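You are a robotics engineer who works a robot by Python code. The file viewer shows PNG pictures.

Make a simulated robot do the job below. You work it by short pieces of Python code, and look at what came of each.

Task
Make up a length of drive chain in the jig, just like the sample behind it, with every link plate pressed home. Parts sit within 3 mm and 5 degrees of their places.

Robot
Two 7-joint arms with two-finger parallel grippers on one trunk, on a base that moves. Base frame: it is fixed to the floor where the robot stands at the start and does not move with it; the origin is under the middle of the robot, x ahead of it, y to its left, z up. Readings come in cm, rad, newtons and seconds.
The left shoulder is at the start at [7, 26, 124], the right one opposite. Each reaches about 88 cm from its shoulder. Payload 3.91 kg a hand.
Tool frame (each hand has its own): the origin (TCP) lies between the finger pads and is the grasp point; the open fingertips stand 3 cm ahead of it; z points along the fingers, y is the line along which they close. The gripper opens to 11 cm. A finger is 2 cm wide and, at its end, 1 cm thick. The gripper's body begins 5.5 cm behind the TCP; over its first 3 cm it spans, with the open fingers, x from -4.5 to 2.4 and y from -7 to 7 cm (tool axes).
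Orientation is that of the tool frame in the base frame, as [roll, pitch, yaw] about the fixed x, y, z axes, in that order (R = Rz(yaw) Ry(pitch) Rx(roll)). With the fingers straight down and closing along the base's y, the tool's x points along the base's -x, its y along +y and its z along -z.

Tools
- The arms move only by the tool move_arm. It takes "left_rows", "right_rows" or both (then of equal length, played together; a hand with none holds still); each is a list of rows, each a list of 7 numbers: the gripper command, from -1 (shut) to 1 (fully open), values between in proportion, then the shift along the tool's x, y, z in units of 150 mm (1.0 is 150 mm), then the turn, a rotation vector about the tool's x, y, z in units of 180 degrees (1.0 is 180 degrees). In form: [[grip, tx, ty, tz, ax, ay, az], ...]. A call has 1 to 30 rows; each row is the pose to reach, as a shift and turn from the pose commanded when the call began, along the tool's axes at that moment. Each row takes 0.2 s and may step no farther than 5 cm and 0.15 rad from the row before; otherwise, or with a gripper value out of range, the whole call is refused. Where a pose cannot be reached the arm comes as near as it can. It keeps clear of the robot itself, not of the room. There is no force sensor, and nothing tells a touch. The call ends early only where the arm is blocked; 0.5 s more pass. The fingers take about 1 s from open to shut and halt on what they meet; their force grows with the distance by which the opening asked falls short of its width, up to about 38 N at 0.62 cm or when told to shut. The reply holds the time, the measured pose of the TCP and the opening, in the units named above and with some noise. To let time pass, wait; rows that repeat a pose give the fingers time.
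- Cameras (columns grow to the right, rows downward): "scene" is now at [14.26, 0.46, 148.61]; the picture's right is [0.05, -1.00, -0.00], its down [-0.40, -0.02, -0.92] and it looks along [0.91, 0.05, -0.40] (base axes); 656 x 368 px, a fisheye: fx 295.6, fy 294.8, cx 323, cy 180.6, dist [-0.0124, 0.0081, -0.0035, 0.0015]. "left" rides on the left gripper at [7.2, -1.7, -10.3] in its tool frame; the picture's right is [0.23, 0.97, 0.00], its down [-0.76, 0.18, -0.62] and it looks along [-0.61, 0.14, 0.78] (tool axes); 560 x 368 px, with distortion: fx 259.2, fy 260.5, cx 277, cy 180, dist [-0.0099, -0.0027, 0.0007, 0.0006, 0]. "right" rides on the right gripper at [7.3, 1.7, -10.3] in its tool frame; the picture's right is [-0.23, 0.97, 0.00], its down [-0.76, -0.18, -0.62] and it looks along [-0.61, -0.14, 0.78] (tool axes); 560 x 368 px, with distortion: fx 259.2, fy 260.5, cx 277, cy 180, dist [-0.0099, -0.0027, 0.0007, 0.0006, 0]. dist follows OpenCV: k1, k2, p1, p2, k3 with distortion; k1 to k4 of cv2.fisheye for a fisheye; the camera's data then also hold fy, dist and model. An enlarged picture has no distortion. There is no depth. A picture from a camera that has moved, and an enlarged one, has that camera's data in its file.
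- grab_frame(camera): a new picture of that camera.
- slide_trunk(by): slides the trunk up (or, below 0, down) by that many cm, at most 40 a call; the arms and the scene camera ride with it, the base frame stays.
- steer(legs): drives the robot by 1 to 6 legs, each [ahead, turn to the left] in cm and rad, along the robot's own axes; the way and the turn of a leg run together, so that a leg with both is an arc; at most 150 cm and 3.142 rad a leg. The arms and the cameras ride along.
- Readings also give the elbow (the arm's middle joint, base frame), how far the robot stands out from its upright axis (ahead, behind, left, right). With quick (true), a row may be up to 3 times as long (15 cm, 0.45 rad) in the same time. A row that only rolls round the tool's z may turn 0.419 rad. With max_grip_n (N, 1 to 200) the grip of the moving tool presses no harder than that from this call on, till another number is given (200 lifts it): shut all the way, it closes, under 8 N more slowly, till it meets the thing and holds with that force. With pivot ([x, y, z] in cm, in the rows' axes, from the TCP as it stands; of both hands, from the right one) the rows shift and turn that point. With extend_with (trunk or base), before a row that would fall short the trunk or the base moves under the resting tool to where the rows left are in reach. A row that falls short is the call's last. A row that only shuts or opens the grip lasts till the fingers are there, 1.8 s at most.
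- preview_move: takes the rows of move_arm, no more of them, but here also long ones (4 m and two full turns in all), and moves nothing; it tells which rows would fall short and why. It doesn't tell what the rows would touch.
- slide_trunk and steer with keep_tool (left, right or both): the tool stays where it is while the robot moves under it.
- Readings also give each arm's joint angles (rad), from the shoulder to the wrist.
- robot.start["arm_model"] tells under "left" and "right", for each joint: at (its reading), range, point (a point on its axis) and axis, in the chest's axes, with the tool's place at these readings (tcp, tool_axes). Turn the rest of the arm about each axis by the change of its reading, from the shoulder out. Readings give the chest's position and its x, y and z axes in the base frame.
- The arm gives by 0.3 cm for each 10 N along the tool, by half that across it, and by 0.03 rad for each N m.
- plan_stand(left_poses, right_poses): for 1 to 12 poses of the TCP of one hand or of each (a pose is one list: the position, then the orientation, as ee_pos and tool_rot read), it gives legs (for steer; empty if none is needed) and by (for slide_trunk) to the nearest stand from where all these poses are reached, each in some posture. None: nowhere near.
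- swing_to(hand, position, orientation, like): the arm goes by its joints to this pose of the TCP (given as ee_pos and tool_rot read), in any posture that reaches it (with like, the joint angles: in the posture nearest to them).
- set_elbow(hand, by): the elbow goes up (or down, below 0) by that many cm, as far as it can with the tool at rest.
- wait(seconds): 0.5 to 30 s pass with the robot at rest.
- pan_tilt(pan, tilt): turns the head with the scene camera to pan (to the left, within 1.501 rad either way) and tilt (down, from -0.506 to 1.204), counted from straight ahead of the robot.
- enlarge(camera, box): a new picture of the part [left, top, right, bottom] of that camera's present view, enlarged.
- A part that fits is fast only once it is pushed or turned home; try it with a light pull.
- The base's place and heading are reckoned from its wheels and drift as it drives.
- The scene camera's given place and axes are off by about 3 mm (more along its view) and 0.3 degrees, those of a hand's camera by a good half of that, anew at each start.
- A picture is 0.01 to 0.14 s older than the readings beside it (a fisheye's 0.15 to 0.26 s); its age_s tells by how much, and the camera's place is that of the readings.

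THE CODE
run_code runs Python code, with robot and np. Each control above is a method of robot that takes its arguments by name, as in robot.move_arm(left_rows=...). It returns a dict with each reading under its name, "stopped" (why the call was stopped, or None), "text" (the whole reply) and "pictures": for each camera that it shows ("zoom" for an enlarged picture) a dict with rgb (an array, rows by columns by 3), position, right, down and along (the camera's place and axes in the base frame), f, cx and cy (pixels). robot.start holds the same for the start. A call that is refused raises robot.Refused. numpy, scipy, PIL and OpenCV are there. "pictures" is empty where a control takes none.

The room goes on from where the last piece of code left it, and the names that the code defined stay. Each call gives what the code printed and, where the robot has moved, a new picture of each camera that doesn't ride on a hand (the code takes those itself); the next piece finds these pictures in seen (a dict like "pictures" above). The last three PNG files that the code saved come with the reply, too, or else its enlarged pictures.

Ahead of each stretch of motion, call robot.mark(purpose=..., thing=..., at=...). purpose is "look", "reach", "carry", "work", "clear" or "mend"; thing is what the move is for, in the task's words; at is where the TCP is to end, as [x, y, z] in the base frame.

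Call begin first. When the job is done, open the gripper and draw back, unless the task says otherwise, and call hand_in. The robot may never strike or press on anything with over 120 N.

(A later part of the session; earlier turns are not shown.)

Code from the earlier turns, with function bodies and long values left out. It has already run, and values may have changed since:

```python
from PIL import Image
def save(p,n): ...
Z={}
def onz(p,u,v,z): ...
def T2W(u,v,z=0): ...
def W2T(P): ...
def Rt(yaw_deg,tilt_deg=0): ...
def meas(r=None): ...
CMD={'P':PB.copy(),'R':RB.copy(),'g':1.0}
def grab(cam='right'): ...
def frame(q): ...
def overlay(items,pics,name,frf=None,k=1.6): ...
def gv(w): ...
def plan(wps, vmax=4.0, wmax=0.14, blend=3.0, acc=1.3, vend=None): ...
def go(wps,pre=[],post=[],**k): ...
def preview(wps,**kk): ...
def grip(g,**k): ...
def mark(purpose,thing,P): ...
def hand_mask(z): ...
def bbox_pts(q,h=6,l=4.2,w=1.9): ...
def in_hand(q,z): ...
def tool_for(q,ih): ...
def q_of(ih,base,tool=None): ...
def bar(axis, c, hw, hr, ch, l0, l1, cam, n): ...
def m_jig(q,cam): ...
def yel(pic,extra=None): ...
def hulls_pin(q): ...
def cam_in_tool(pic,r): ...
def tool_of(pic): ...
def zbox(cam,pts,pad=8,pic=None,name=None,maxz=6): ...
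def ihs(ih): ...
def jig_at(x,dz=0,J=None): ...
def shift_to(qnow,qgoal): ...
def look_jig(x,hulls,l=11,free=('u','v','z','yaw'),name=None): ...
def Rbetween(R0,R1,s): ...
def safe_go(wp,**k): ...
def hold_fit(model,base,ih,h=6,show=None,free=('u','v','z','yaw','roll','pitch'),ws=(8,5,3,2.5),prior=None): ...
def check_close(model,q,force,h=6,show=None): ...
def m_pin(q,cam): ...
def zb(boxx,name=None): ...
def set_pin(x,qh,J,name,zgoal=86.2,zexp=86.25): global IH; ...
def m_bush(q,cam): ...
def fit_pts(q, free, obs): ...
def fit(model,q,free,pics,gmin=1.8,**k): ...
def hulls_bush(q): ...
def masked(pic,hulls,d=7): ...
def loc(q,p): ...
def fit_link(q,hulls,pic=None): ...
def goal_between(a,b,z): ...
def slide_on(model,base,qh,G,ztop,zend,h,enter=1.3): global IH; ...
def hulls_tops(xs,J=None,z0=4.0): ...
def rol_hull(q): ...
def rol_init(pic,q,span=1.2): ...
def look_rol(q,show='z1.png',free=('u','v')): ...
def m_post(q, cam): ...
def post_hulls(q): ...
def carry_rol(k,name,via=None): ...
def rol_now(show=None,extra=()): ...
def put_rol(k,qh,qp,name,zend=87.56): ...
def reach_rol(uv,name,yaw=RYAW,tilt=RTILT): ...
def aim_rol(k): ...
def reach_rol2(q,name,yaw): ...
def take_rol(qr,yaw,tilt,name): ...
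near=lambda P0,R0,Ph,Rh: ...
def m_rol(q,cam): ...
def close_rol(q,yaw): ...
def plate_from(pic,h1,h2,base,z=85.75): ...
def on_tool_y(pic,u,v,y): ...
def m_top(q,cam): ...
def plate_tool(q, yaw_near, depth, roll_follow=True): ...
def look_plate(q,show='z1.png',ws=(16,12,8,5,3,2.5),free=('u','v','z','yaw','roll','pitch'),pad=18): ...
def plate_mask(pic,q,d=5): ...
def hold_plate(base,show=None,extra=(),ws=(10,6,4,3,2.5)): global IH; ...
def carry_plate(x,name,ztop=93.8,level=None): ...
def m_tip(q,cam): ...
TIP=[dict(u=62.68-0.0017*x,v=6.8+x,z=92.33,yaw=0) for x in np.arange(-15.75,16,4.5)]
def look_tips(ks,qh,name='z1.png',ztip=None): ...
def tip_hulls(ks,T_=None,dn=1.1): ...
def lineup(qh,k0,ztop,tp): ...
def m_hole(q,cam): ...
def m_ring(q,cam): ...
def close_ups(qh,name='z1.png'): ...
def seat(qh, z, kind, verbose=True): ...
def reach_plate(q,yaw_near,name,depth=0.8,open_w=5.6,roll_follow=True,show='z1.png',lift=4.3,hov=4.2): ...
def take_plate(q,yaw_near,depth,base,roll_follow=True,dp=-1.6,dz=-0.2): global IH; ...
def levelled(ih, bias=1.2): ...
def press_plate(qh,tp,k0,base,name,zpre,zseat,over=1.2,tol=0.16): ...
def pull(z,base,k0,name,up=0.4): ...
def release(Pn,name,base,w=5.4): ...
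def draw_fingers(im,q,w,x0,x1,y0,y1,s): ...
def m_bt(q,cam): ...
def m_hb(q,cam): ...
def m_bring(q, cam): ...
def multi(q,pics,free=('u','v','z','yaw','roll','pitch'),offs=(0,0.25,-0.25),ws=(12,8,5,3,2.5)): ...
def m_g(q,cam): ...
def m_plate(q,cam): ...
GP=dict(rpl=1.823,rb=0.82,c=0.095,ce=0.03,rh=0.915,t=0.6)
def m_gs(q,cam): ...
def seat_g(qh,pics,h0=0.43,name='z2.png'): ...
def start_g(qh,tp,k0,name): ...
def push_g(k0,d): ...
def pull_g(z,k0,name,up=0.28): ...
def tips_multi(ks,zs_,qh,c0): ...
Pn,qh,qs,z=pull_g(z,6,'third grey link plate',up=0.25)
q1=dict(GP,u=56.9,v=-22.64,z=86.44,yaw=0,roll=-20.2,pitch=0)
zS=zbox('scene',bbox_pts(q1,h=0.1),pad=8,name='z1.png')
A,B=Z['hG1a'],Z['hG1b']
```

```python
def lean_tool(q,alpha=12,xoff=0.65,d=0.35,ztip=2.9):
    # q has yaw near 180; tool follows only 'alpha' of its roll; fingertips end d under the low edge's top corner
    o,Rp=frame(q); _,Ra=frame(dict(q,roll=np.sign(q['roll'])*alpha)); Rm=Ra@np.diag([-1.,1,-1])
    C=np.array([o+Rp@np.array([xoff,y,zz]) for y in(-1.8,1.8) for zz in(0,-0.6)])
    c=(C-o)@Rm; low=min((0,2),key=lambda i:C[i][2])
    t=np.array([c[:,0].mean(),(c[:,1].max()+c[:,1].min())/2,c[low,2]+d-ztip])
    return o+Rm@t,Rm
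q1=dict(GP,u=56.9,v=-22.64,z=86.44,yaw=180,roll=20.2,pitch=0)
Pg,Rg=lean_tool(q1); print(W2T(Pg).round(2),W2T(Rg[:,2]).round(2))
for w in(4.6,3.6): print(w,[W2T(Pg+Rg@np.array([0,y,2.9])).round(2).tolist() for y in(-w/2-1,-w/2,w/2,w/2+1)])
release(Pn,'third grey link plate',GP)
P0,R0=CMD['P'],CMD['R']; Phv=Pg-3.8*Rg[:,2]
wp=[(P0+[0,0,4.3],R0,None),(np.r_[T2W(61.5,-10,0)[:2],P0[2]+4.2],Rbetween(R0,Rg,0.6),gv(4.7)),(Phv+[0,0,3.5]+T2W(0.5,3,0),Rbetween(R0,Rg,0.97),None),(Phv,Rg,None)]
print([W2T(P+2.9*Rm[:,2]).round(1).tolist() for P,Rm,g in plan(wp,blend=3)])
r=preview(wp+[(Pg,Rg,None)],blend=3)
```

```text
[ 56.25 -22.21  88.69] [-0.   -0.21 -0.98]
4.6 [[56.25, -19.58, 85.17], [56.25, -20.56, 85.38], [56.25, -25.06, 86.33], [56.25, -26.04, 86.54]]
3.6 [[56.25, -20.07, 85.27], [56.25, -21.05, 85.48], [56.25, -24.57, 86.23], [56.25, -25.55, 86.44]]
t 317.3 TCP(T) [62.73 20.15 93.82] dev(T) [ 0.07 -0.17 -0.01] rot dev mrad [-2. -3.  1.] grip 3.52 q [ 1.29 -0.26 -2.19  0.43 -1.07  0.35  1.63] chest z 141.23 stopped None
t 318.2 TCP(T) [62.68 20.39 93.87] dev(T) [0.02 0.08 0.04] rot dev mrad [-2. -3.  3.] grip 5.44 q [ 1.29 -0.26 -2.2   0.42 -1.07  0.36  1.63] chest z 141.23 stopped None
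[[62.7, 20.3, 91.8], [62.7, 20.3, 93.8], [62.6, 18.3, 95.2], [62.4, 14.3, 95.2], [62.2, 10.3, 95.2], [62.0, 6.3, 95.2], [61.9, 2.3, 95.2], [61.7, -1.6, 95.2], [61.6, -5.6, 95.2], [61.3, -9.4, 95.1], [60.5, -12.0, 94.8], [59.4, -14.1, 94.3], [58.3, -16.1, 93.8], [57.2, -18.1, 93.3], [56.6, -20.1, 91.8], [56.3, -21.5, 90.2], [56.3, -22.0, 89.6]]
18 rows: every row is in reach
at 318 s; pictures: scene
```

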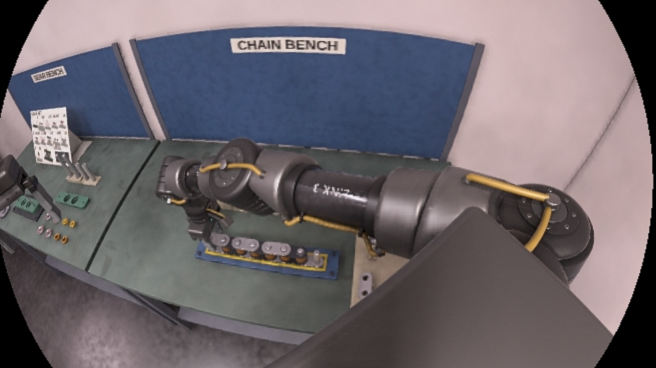

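```python
mark('reach','fourth grey link plate',Pg); safe_go(wp,blend=3)
save(grab(),'z2.png')
qG,z=look_plate(q1); qG=multi(qG,[z]); overlay([(m_plate,qG)],[z],'z1.png',k=1.6); Z['G1hov']=z
```

```text
max u 70.2  min z 88.8
17 rows: every row is in reach
t 322.0 TCP(T) [ 56.2 -21.4  92.4] dev(T) [-0.05  0.02 -0.01] rot dev mrad [-0. -3. -6.] grip 4.72 q [ 1.26  0.62 -2.21  2.14 -1.15 -0.5   0.71] chest z 141.26 stopped None
{'u': 56.801, 'v': -22.594, 'z': 86.208, 'yaw': 180.083, 'roll': 20.49, 'pitch': -0.505} n 194 of 196 med 0.30 inl 0.89
{'u': 56.8, 'v': -22.6, 'z': 86.2, 'yaw': 180.09, 'roll': 20.41, 'pitch': -0.55} n 195 med 0.29 inl 0.91
at 322 s; pictures: scene, z2.png, z1.png
```

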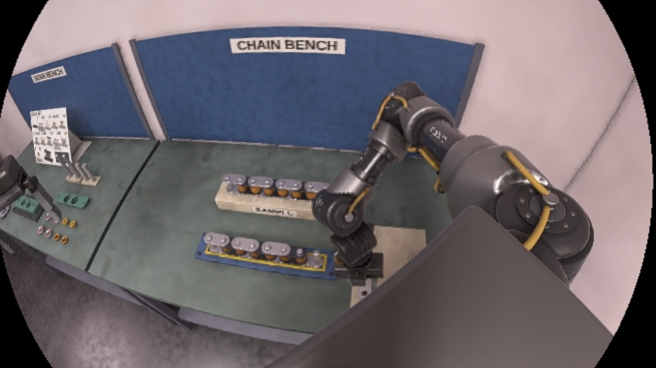

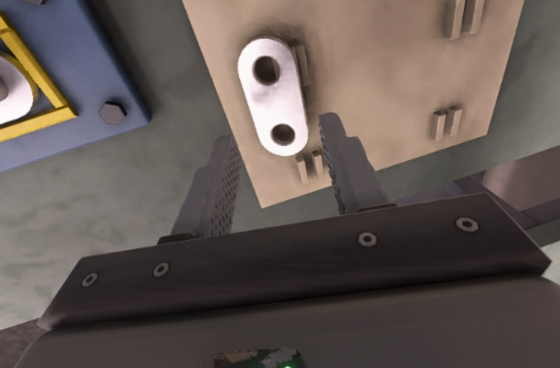

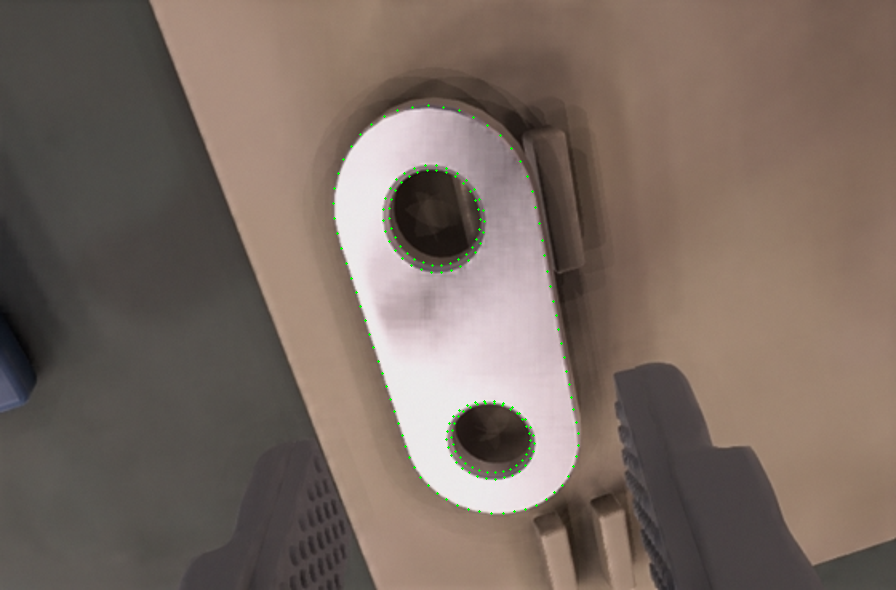

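```python
print('tool in pic',W2T(z['tool'][0]).round(2),'cmd',W2T(CMD['P']).round(2))
k=896/560
print('rib top',[W2T(onz(z,x/k,y/k,86.05)).round(2).tolist() for x,y in[(558,271),(583,268),(537,130),(564,130)]])
Pg,Rg=lean_tool(dict(qG,pitch=0),alpha=12.4,xoff=0.7,d=0.35); Pg=Pg+0.6*(CMD['P']-z['tool'][0]); print(W2T(Pg).round(2))
Pg[2]=max(Pg[2],88.55)
go([(Pg-2.0*Rg[:,2],Rg,None),(Pg,Rg,None)],vmax=1.4,acc=0.5)
q2,z=look_plate(qG,show='z1.png',ws=(14,10,6,4,3,2.5)); print(ihs(in_hand(q2,z)),'tool',W2T(z['tool'][0]).round(2))
o,Rp=frame(q2); Pt,Rtl=z['tool']
print('corners in tool',[((o+Rp@np.array([0.7,y,zz])-Pt)@Rtl).round(2).tolist() for y in(-1.8,1.8) for zz in(0,-0.6)]); save(z,'z2.png')
```

```text
tool in pic [ 56.22 -21.29  92.44] cmd [ 56.25 -21.41  92.41]
rib top [[57.47, -24.67, 86.05], [57.38, -25.16, 86.05], [59.94, -24.74, 86.05], [59.81, -25.21, 86.05]]
[ 56.12 -22.22  88.43]
t 323.4 TCP(T) [ 56.17 -22.12  88.97] dev(T) [0.06 0.1  0.42] rot dev mrad [ 3. -3.  1.] grip 4.64 q [ 1.15  0.64 -2.16  2.04 -1.14 -0.55  0.6 ] chest z 141.0 stopped None
{'u': 56.77, 'v': -22.658, 'z': 86.336, 'yaw': 180.075, 'roll': 20.569, 'pitch': -0.429} n 195 of 196 med 0.35 inl 0.88
([0.6, -0.07, 2.66], [-171.6, 0.7, 179.8]) tool [ 56.16 -22.17  88.94]
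corners in tool [[-0.11, -1.85, 2.91], [-0.12, -1.76, 3.5], [-0.09, 1.71, 2.38], [-0.1, 1.8, 2.98]]
at 323 s; pictures: scene, z1.png, z2.png
```

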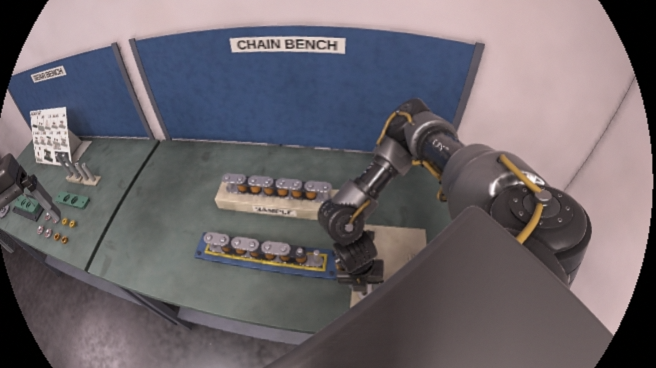

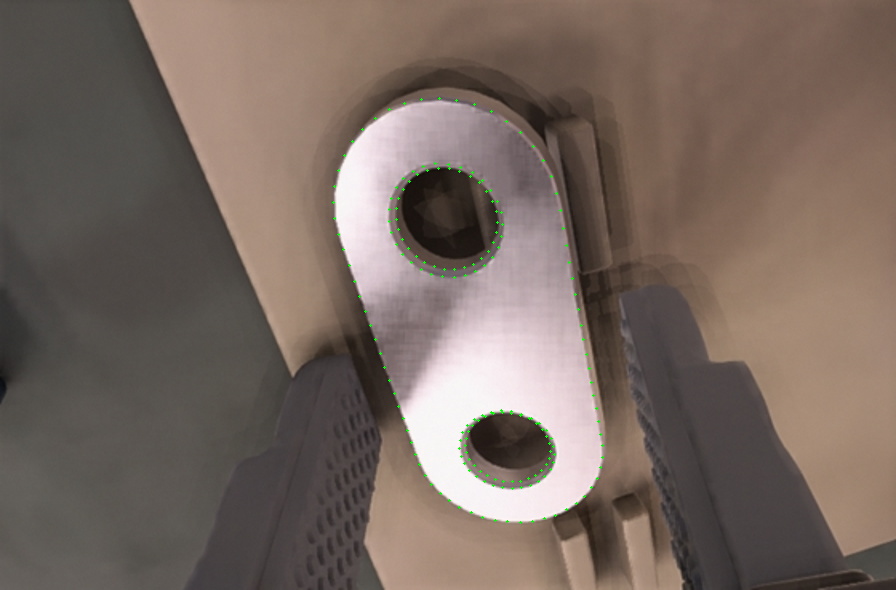

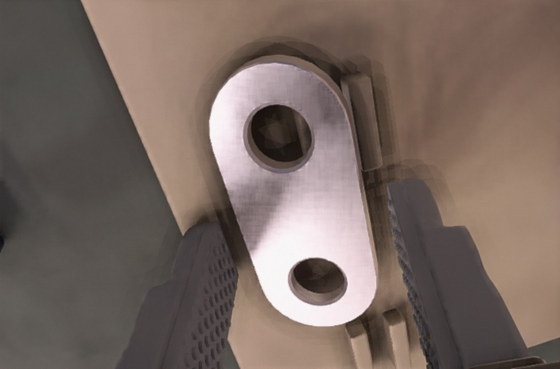

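```python
grip(-1,max_grip_n=200)
q3_,z=look_plate(q2,show='z1.png',ws=(14,10,6,4,3,2.5)); IH=in_hand(q3_,z); print(ihs(IH),'tool',W2T(z['tool'][0]).round(2))
o,Rp=frame(q3_); Pt,Rtl=z['tool']
print('corners in tool',[((o+Rp@np.array([0.7,y,zz])-Pt)@Rtl).round(2).tolist() for y in(-1.8,1.8) for zz in(0,-0.6)]); save(z,'z2.png')
```

```text
t 324.4 TCP(T) [ 56.11 -22.22  88.78] dev(T) [-0.01 -0.    0.23] rot dev mrad [ 3. -1.  2.] grip 3.57 q [ 1.15  0.64 -2.15  2.04 -1.13 -0.55  0.6 ] chest z 140.98 stopped None
{'u': 56.826, 'v': -22.522, 'z': 86.24, 'yaw': 180.144, 'roll': 19.483, 'pitch': -0.183} n 170 of 172 med 0.25 inl 0.87
([0.67, -0.04, 2.48], [-172.6, 0.3, 179.9]) tool [ 56.15 -22.04  88.68]
corners in tool [[-0.04, -1.82, 2.71], [-0.04, -1.74, 3.31], [-0.03, 1.75, 2.25], [-0.03, 1.83, 2.84]]
at 324 s; pictures: scene, z1.png, z2.png
```

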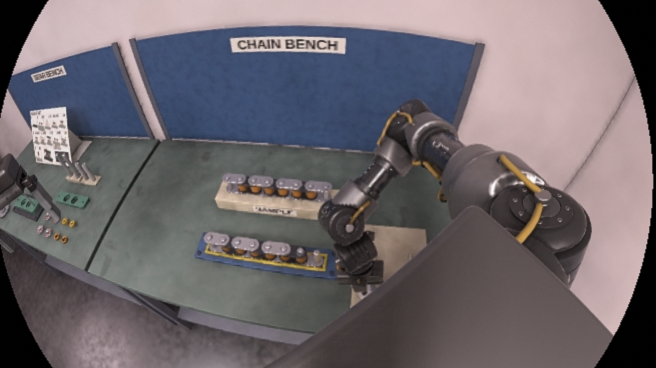

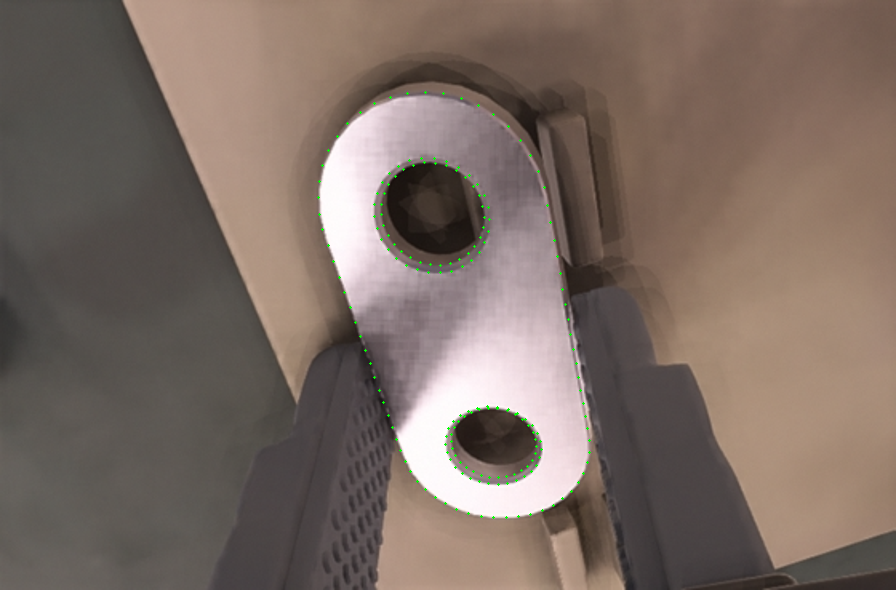

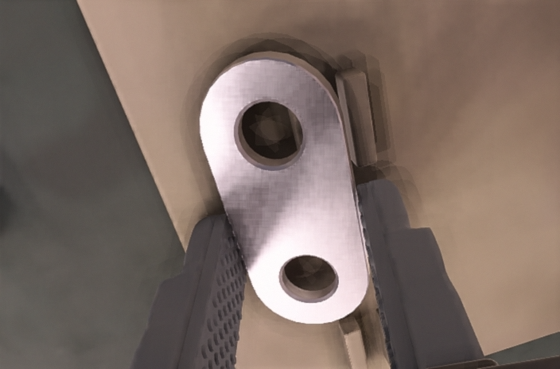

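```python
print(TIP[0],TIP[1])
Ph,Rh=tool_for(dict(u=62.74,v=-6.58,z=93.15,yaw=90),IH); P0,R0=CMD['P'],CMD['R']
wp=[(P0+[0,0,3.0],R0,None),(P0+T2W(1.0,2.0,8.0),Rbetween(R0,Rh,0.25),None),(Ph+T2W(-0.5,-4.5,2.2),Rbetween(R0,Rh,0.92),None),(Ph+[0,0,1.5],Rh,None),(Ph,Rh,None)]
ps=plan(wp,blend=2,vend=0.6)
for P,Rm,g in ps:
    qq=q_of(IH,GP,(P,Rm)); print([round(float(qq[k]),1) for k in('u','v','z','yaw','roll')],end=' ')
print()
mark('carry','fourth grey link plate',Ph-[0,0,1.4]); safe_go(wp,blend=2,vend=0.6)
qh,z=hold_plate(GP,show='z2.png'); zs=close_ups(qh,'z3.png')
tp,zs2=look_tips([0,1],qh)
o,Rm=frame(qh); print('holes',W2T(o-2.25*Rm[:,0]).round(2),W2T(o+2.25*Rm[:,0]).round(2))
```

```text
{'u': 62.72137105404408, 'v': -8.92107217463321, 'z': 92.3, 'yaw': 0} {'u': 62.75921402927943, 'v': -4.319520490649366, 'z': 92.3, 'yaw': 0}
[56.8, -22.7, 86.9, -179.8, 19.8] [56.8, -22.7, 88.8, 179.7, 19.7] [57.0, -22.2, 90.4, 174.4, 18.8] [57.4, -21.6, 92.1, 167.0, 17.3] [57.7, -20.9, 93.7, 159.5, 15.7] [58.2, -19.9, 94.2, 152.0, 14.0] [58.7, -18.7, 94.4, 144.4, 12.2] [59.3, -17.5, 94.6, 136.9, 10.4] [59.9, -16.3, 94.7, 129.3, 8.6] [60.4, -15.1, 94.9, 121.8, 6.8] [61.0, -13.9, 95.0, 114.3, 5.0] [61.5, -12.7, 95.2, 107.0, 3.4] [62.0, -11.7, 95.3, 100.7, 2.0] [62.4, -10.1, 95.2, 95.9, 1.1] [62.6, -8.1, 94.9, 92.5, 0.4] [62.7, -6.8, 94.5, 90.3, 0.0] [62.7, -6.6, 93.6, 90.0, 0.0] [62.7, -6.6, 93.2, 90.0, -0.0] 
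max u 67.6  min z 86.2
18 rows: every row is in reach
t 328.4 TCP(T) [62.53 -5.89 95.52] dev(T) [ 0.14  0.01 -0.09] rot dev mrad [ 3. -2.  2.] grip 3.57 q [ 1.33  0.51 -1.96  1.91 -1.23 -0.47  2.16] chest z 140.94 stopped None
{'u': 62.777, 'v': -6.542, 'z': 93.253, 'yaw': 90.079, 'roll': 0.247, 'pitch': 0.088} n 165 of 172 med 0.26 inl 0.92
  in hand ([0.7, -0.03, 2.43], [-172.1, 0.0, 179.9])
0 {'u': 62.79, 'v': -8.833} n 26 of 34 med 0.54 inl 0.64
1 {'u': 62.695, 'v': -4.256} n 26 of 26 med 0.82 inl 0.54
holes [62.78 -8.79 93.26] [62.77 -4.29 93.25]
at 328 s; pictures: scene, z2.png, z3.png, z1.png
```

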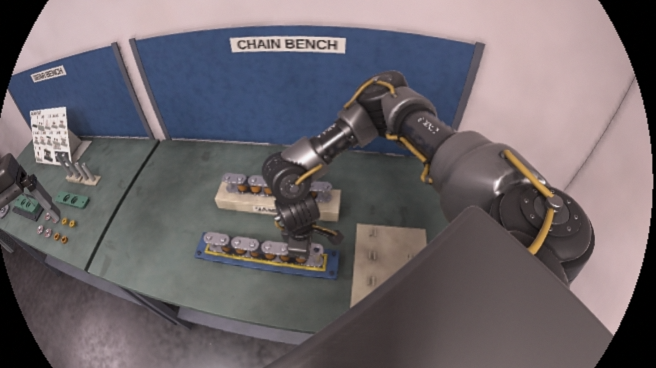

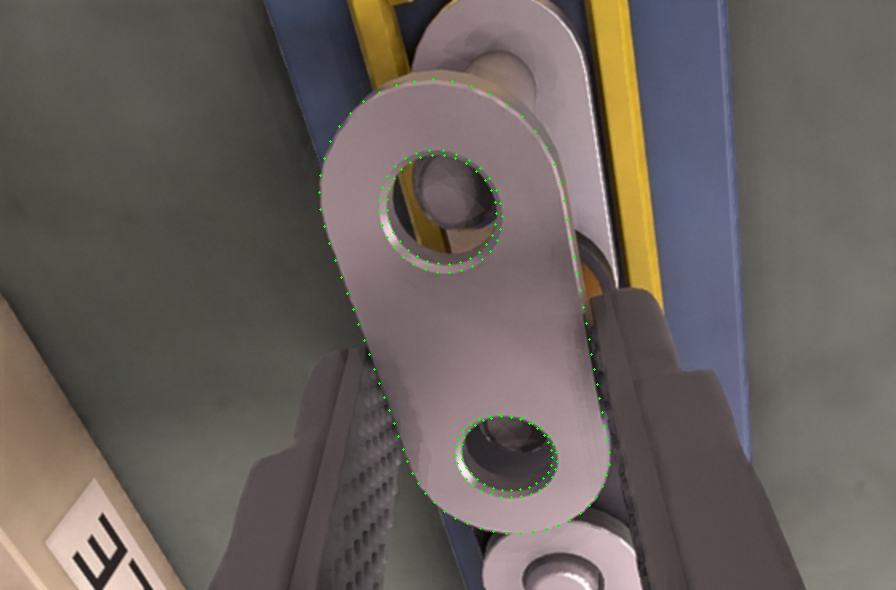

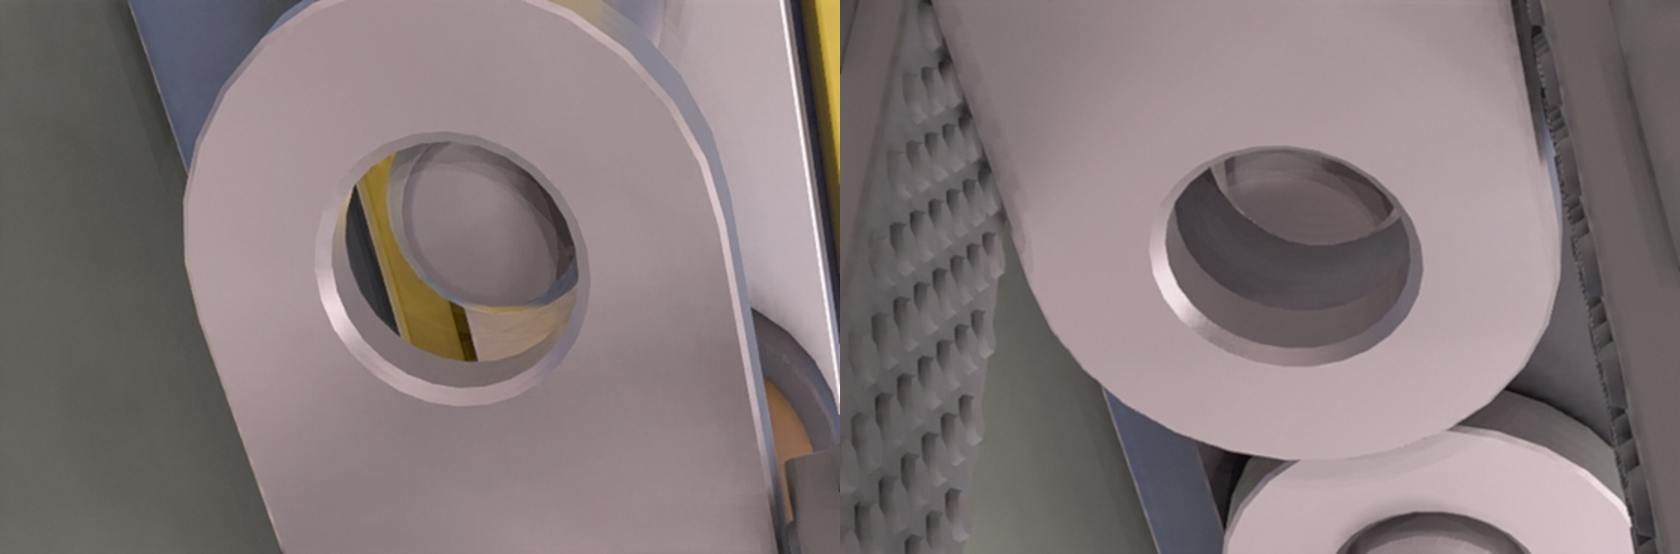

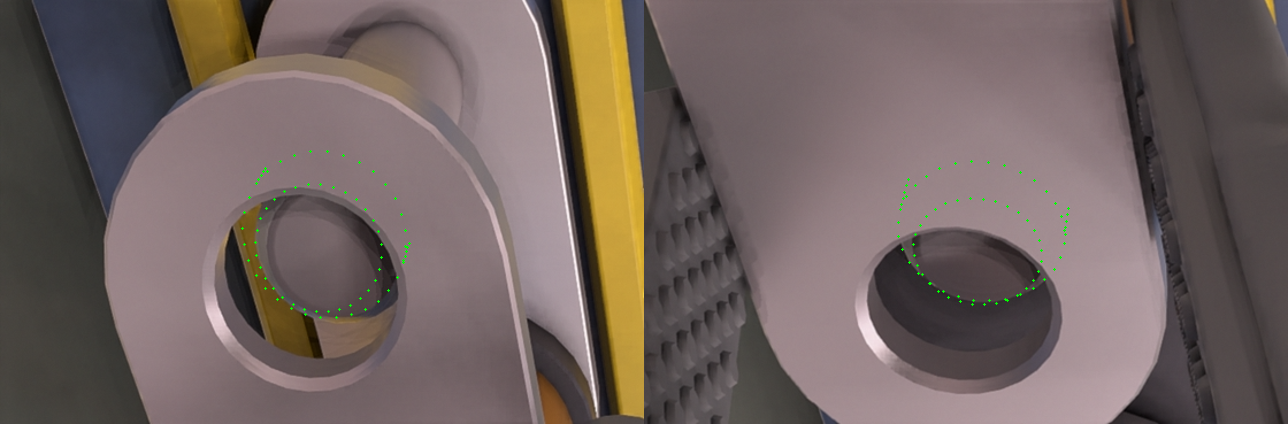

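```python
tp=tips_multi([0,1],zs2,qh,{0:(62.68,-8.8),1:(62.7,-4.28)})
```

```text
0 [(62.63, -8.78, 29, 0.41, 0.87), (62.69, -8.76, 32, 0.19, 0.74), (62.62, -8.78, 30, 0.5, 0.72), (62.83, -8.66, 30, 0.75, 0.66), (62.79, -8.83, 26, 0.62, 0.64)]
1 [(62.7, -4.29, 22, 0.47, 0.71), (62.7, -4.29, 23, 0.51, 0.68), (62.64, -4.28, 17, 0.65, 0.84), (62.69, -4.26, 26, 0.81, 0.57), (62.7, -4.28, 26, 0.84, 0.57)]
at 328 s; pictures: z1.png
```

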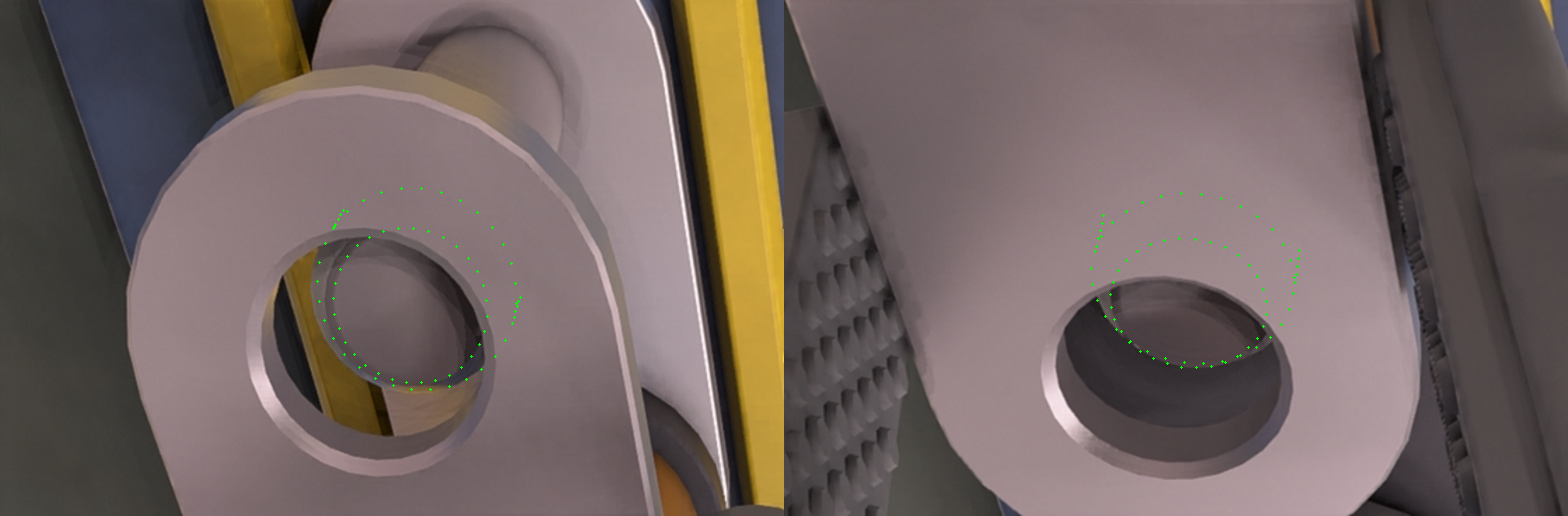

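```python
tp[0].update(u=62.68,v=-8.77)
for k in(0,1): TIP[k].update(u=tp[k]['u'],v=tp[k]['v'])
Pp,Rp=lineup(qh,0,92.5,tp)
mark('work','press the fourth grey link plate home',Pp-[0,0,0.7])
go([(Pp+[0,0,0.45],Rp,None),(Pp,Rp,None)],vmax=0.4,acc=0.3,blend=0.15)
qh,z=hold_plate(GP,ws=(8,5,3,2.5)); zs=close_ups(qh,'z3.png'); print('give',(z['tool'][0][2]-CMD['P'][2]).round(2))
qs=seat_g(qh,zs+[z],-0.15)
```

```text
{'u': np.float64(62.69), 'v': np.float64(-6.529), 'z': 92.5, 'yaw': np.float64(89.737)}
t 329.4 TCP(T) [62.32 -5.9  94.8 ] dev(T) [ 0.02 -0.02 -0.05] rot dev mrad [ 3. -2.  2.] grip 3.57 q [ 1.31  0.51 -1.96  1.9  -1.22 -0.48  2.16] chest z 140.94 stopped None
{'u': 62.75, 'v': -6.483, 'z': 92.66, 'yaw': 89.591, 'roll': 0.224, 'pitch': -0.077} n 169 of 172 med 0.15 inl 0.93
  in hand ([0.69, -0.03, 2.43], [-172.2, 0.1, 179.8])
give 0.22
  pins over plate: near -0.01 far -0.14 z 92.69 pitch -0.0 roll 0.1 inl 0.87
at 329 s; pictures: scene, z3.png, z2.png
```

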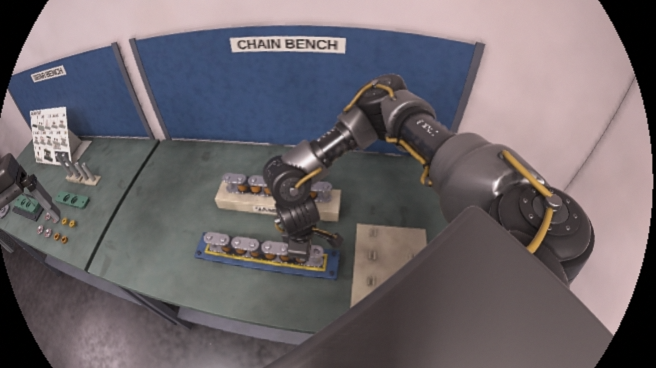

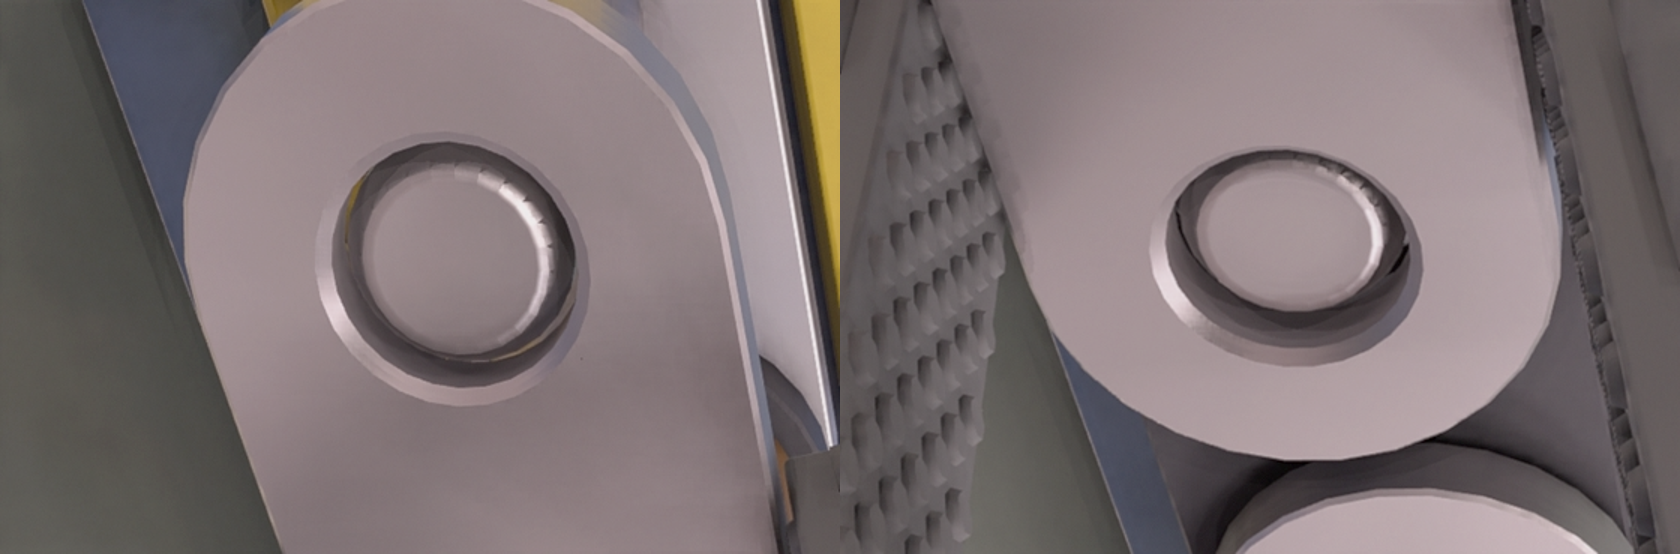

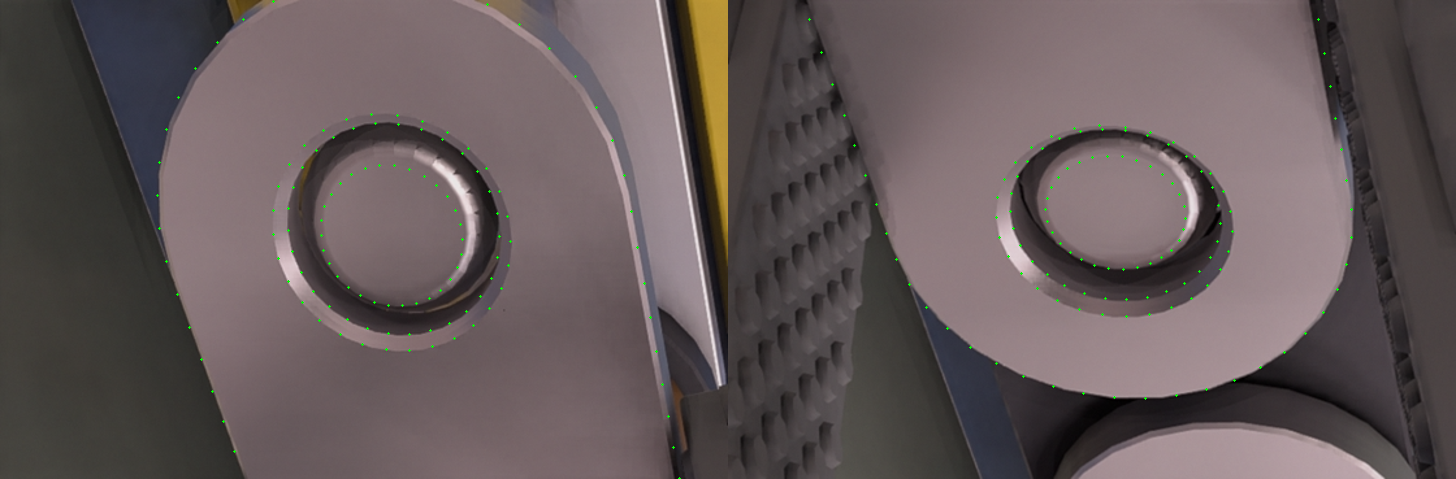

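```python
ax=CMD['R'][:,2]; Pxy=CMD['P'].copy(); side=0.5*np.r_[ax[:2],0]
go([(CMD['P']-[0,0,1.6]+side*1.0,CMD['R'],None)],vmax=0.45,acc=0.25)
qh,z=hold_plate(GP,ws=(8,5,3,2.5),extra=tip_hulls([0,1],dn=0.4)); zs=close_ups(qh,'z1.png'); print('tool z',z['tool'][0][2].round(2),'give',(z['tool'][0][2]-CMD['P'][2]).round(2))
qs=seat_g(qh,zs+[z])
```

```text
t 330.8 TCP(T) [62.31 -5.8  94.18] dev(T) [-0.05  0.09  0.93] rot dev mrad [ 4. -9. -1.] grip 3.58 q [ 1.31  0.5  -1.98  1.87 -1.19 -0.49  2.14] chest z 141.02 stopped None
{'u': 62.798, 'v': -6.502, 'z': 91.788, 'yaw': 89.442, 'roll': -0.394, 'pitch': 0.084} n 79 of 79 med 0.13 inl 0.92
  in hand ([0.69, -0.03, 2.43], [-172.4, -0.0, 179.8])
tool z 94.19 give 0.94
  pins over plate: near 0.45 far 0.39 z 91.81 pitch 0.1 roll -0.3 inl 0.81
at 331 s; pictures: scene, z1.png, z2.png
```

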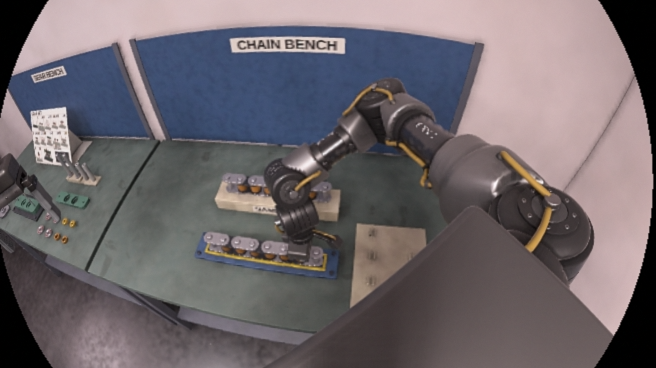

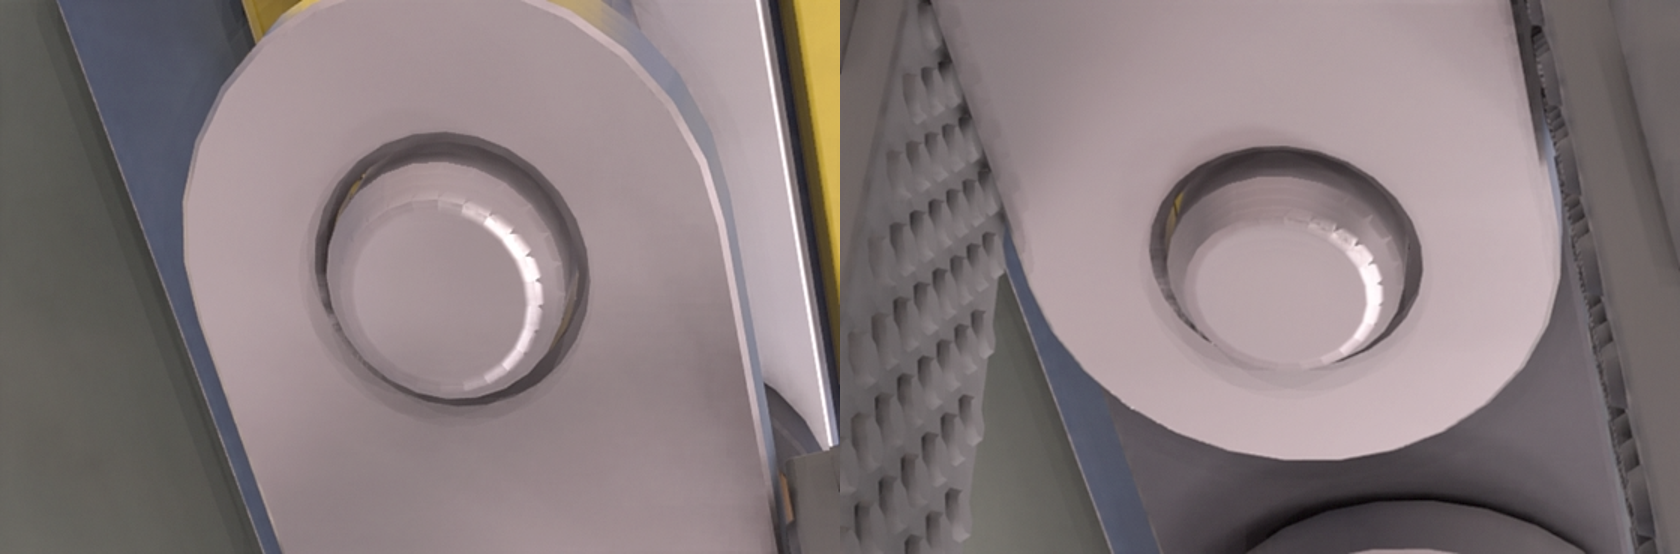

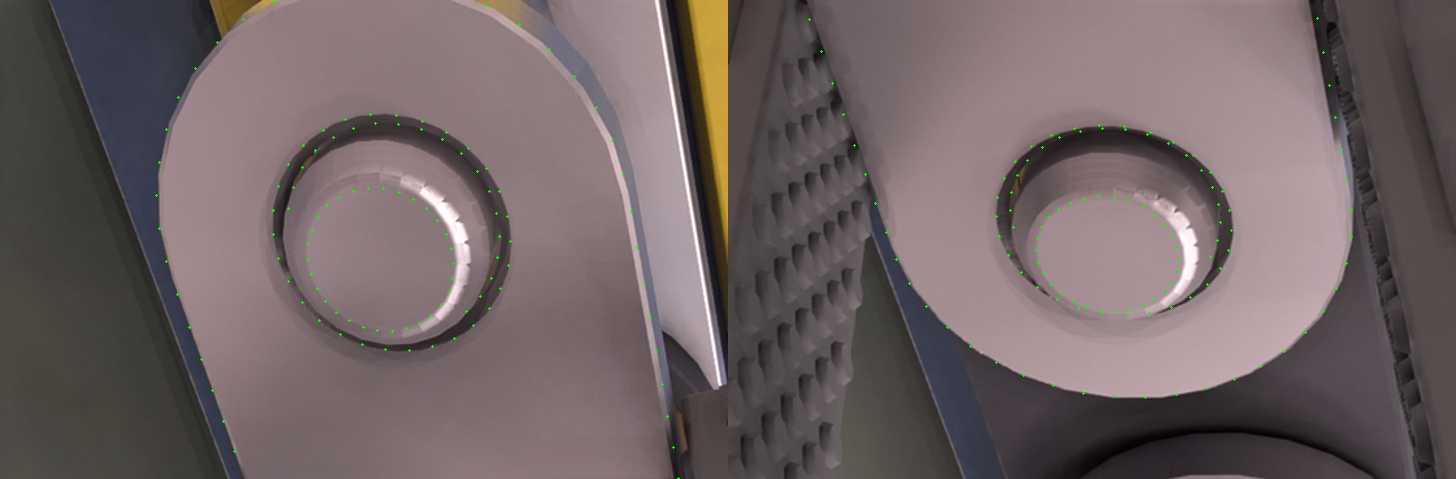

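```python
zn=(z['tool'][0][2]+meas()[0][2])/2; Pn=np.r_[Pxy[:2],zn]; up=0.25
mark('work','light pull on the fourth grey link plate',Pn+[0,0,up])
go([(Pn+[0,0,up],CMD['R'],None)],vmax=0.7,acc=0.35)
qh,z=hold_plate(GP,ws=(8,5,3,2.5),extra=tip_hulls([0,1],dn=0.4)); print('rose by',(z['tool'][0][2]-zn).round(2))
zs=close_ups(qh,'z1.png'); qs=seat_g(qh,zs+[z],name=None); save(z,'z2.png')
```

```text
t 331.9 TCP(T) [62.43 -5.83 94.3 ] dev(T) [ 0.13  0.05 -0.14] rot dev mrad [-1. -2. -1.] grip 3.57 q [ 1.31  0.5  -1.98  1.88 -1.2  -0.48  2.15] chest z 141.06 stopped None
{'u': 62.757, 'v': -6.604, 'z': 91.903, 'yaw': 89.631, 'roll': 0.345, 'pitch': 0.505} n 92 of 96 med 0.17 inl 0.93
  in hand ([0.7, -0.03, 2.43], [-172.3, -0.0, 179.9])
rose by 0.12
  pins over plate: near 0.45 far 0.40 z 91.92 pitch 0.5 roll 0.3 inl 0.83
at 332 s; pictures: scene, z1.png, z2.png
```

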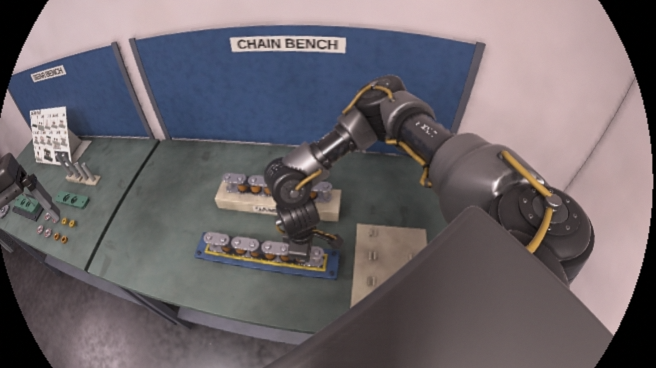

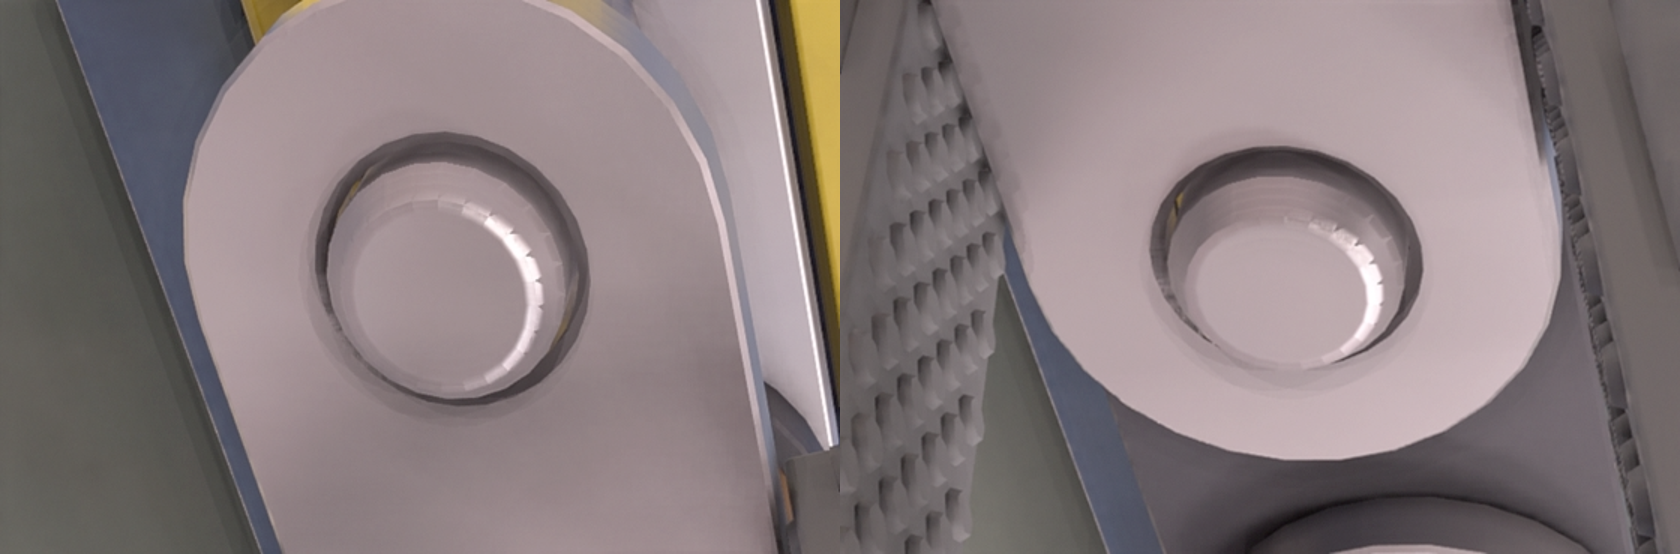

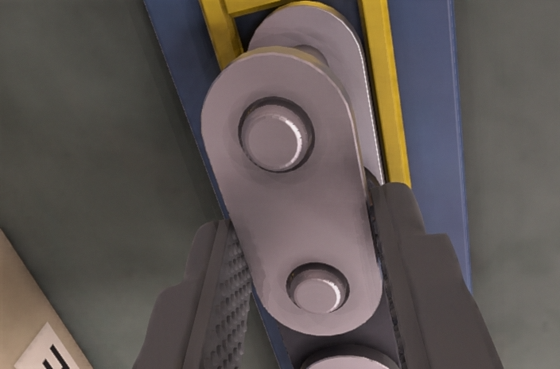

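```python
go([(Pn-[0,0,0.05],CMD['R'],None)],vmax=0.5,acc=0.35)
Pend=T2W(58,-24,108)
mark('clear','finished chain',Pend); grip(gv(5.6))
P0,R0=CMD['P'],CMD['R']
wp=[(P0-6*R0[:,2],R0,None),(Pend,Rt(100,0),gv(8))]
safe_go(wp,blend=3)
zA=zbox('scene',bbox_pts(jig_at(0),l=19),pad=3,name='z1.png')
```

```text
t 332.5 TCP(T) [62.41 -5.91 94.13] dev(T) [ 0.11 -0.03 -0.01] rot dev mrad [ 3.  0. -0.] grip 3.57 q [ 1.31  0.5  -1.98  1.87 -1.2  -0.48  2.14] chest z 140.91 stopped None
t 333.1 TCP(T) [62.41 -5.81 94.12] dev(T) [ 0.11  0.07 -0.02] rot dev mrad [ 3.  0. -0.] grip 5.55 q [ 1.31  0.5  -1.98  1.88 -1.2  -0.49  2.15] chest z 140.9 stopped None
max u 67.5  min z 91.4
10 rows: right hand would fall short: row 8, 9, 10 (row 8: joint 3, 4 at its end (1 is at the shoulder); short by 2.0 cm and 0.017 rad; the last pose is in reach with the trunk moved by -35.0 cm; with extend_with the robot looks for a place from which the rows are in reach)
Traceback (most recent call last):
  File "code138", line 6, in <module>
    safe_go(wp,blend=3)
    ~~~~~~~^^^^^^^^^^^^
  File "code39", line 6, in safe_go
    if 'short' in r['text']: raise RuntimeError('short')
                             ^^^^^^^^^^^^^^^^^^^^^^^^^^^
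RuntimeError: short
at 333 s; pictures: scene
```

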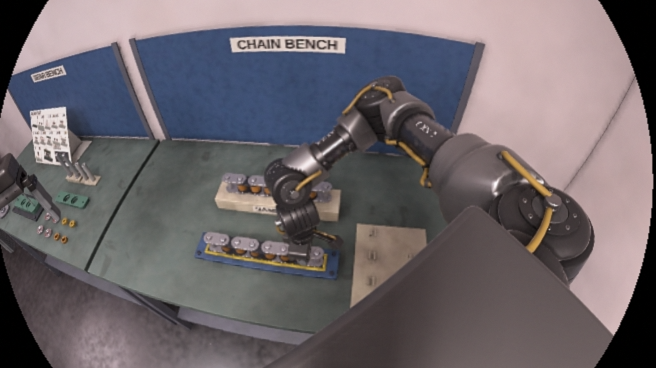

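```python
Pend=T2W(66,-24,101.5)
P0,R0=CMD['P'],CMD['R']
wp=[(P0-6*R0[:,2],R0,None),(Pend,Rt(92,0),gv(8))]
r=preview(wp,blend=3)
if 'short' not in r['text']:
    mark('clear','finished chain',Pend); safe_go(wp,blend=3)
    zA=zbox('scene',bbox_pts(jig_at(0),l=19),pad=3,name='z1.png')
```

```text
9 rows: every row is in reach
max u 72.1  min z 91.5
9 rows: every row is in reach
t 335.7 TCP(T) [ 65.96 -24.11 101.51] dev(T) [-0.04 -0.11  0.01] rot dev mrad [ 2. -3.  2.] grip 7.94 q [ 1.53  1.11 -2.11  2.27 -1.11 -0.38  1.81] chest z 140.76 stopped None
at 336 s; pictures: scene, z1.png
```

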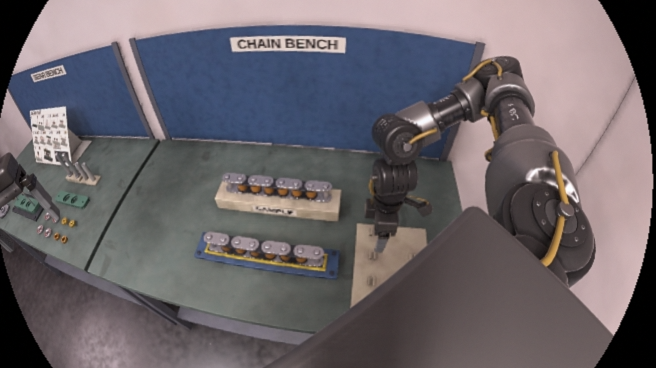

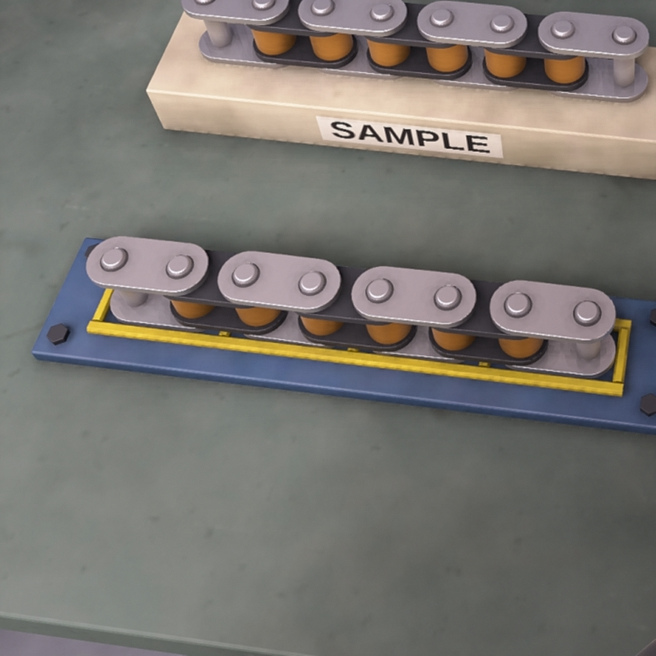

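```python
ims=[]; res=[]
for v in(20.3,11.35,2.45,-6.55):
    q=dict(GP,u=62.68,v=v,z=91.85,yaw=90,roll=0,pitch=0)
    zz=zbox('scene',bbox_pts(dict(q,z=90),h=2.5,l=5,w=3),pad=6); ims.append(zz)
    best=None
    for du in(-0.6,-0.3,0,0.3):
        for dv in(-0.2,0.1,0.4):
            r=fit(m_gs,dict(q,u=q['u']+du,v=v+dv,hpf=0.42,hpn=0.42),['u','v','yaw'],[zz],ws=(8,5,3),verbose=False)
            if best is None or r['_in']*r['_n']>best['_in']*best['_n']: best=r
    print({k:round(float(best[k]),2) for k in('u','v','yaw','_in','_med')}); res.append(best)
W=Image.new('RGB',(1312,1312))
for i,zz in enumerate(ims): W.paste(Image.fromarray(zz['rgb'].astype(np.uint8)).resize((656,656)),(656*(i%2),656*(i//2)))
W.save('z1.png')
zs_=zbox('scene',bbox_pts(dict(u=83,v=6.8,z=92,yaw=90),h=4,l=19,w=4),pad=3,name='z2.png')
save(grab(),'z3.png')
```

```text
{'u': 62.5, 'v': 19.98, 'yaw': 90.44, '_in': 0.77, '_med': 0.56}
{'u': 62.43, 'v': 11.09, 'yaw': 89.38, '_in': 0.74, '_med': 0.55}
{'u': 62.45, 'v': 2.25, 'yaw': 90.79, '_in': 0.7, '_med': 0.66}
{'u': 62.51, 'v': -6.67, 'yaw': 89.75, '_in': 0.72, '_med': 0.62}
at 336 s; pictures: z1.png, z2.png, z3.png
```

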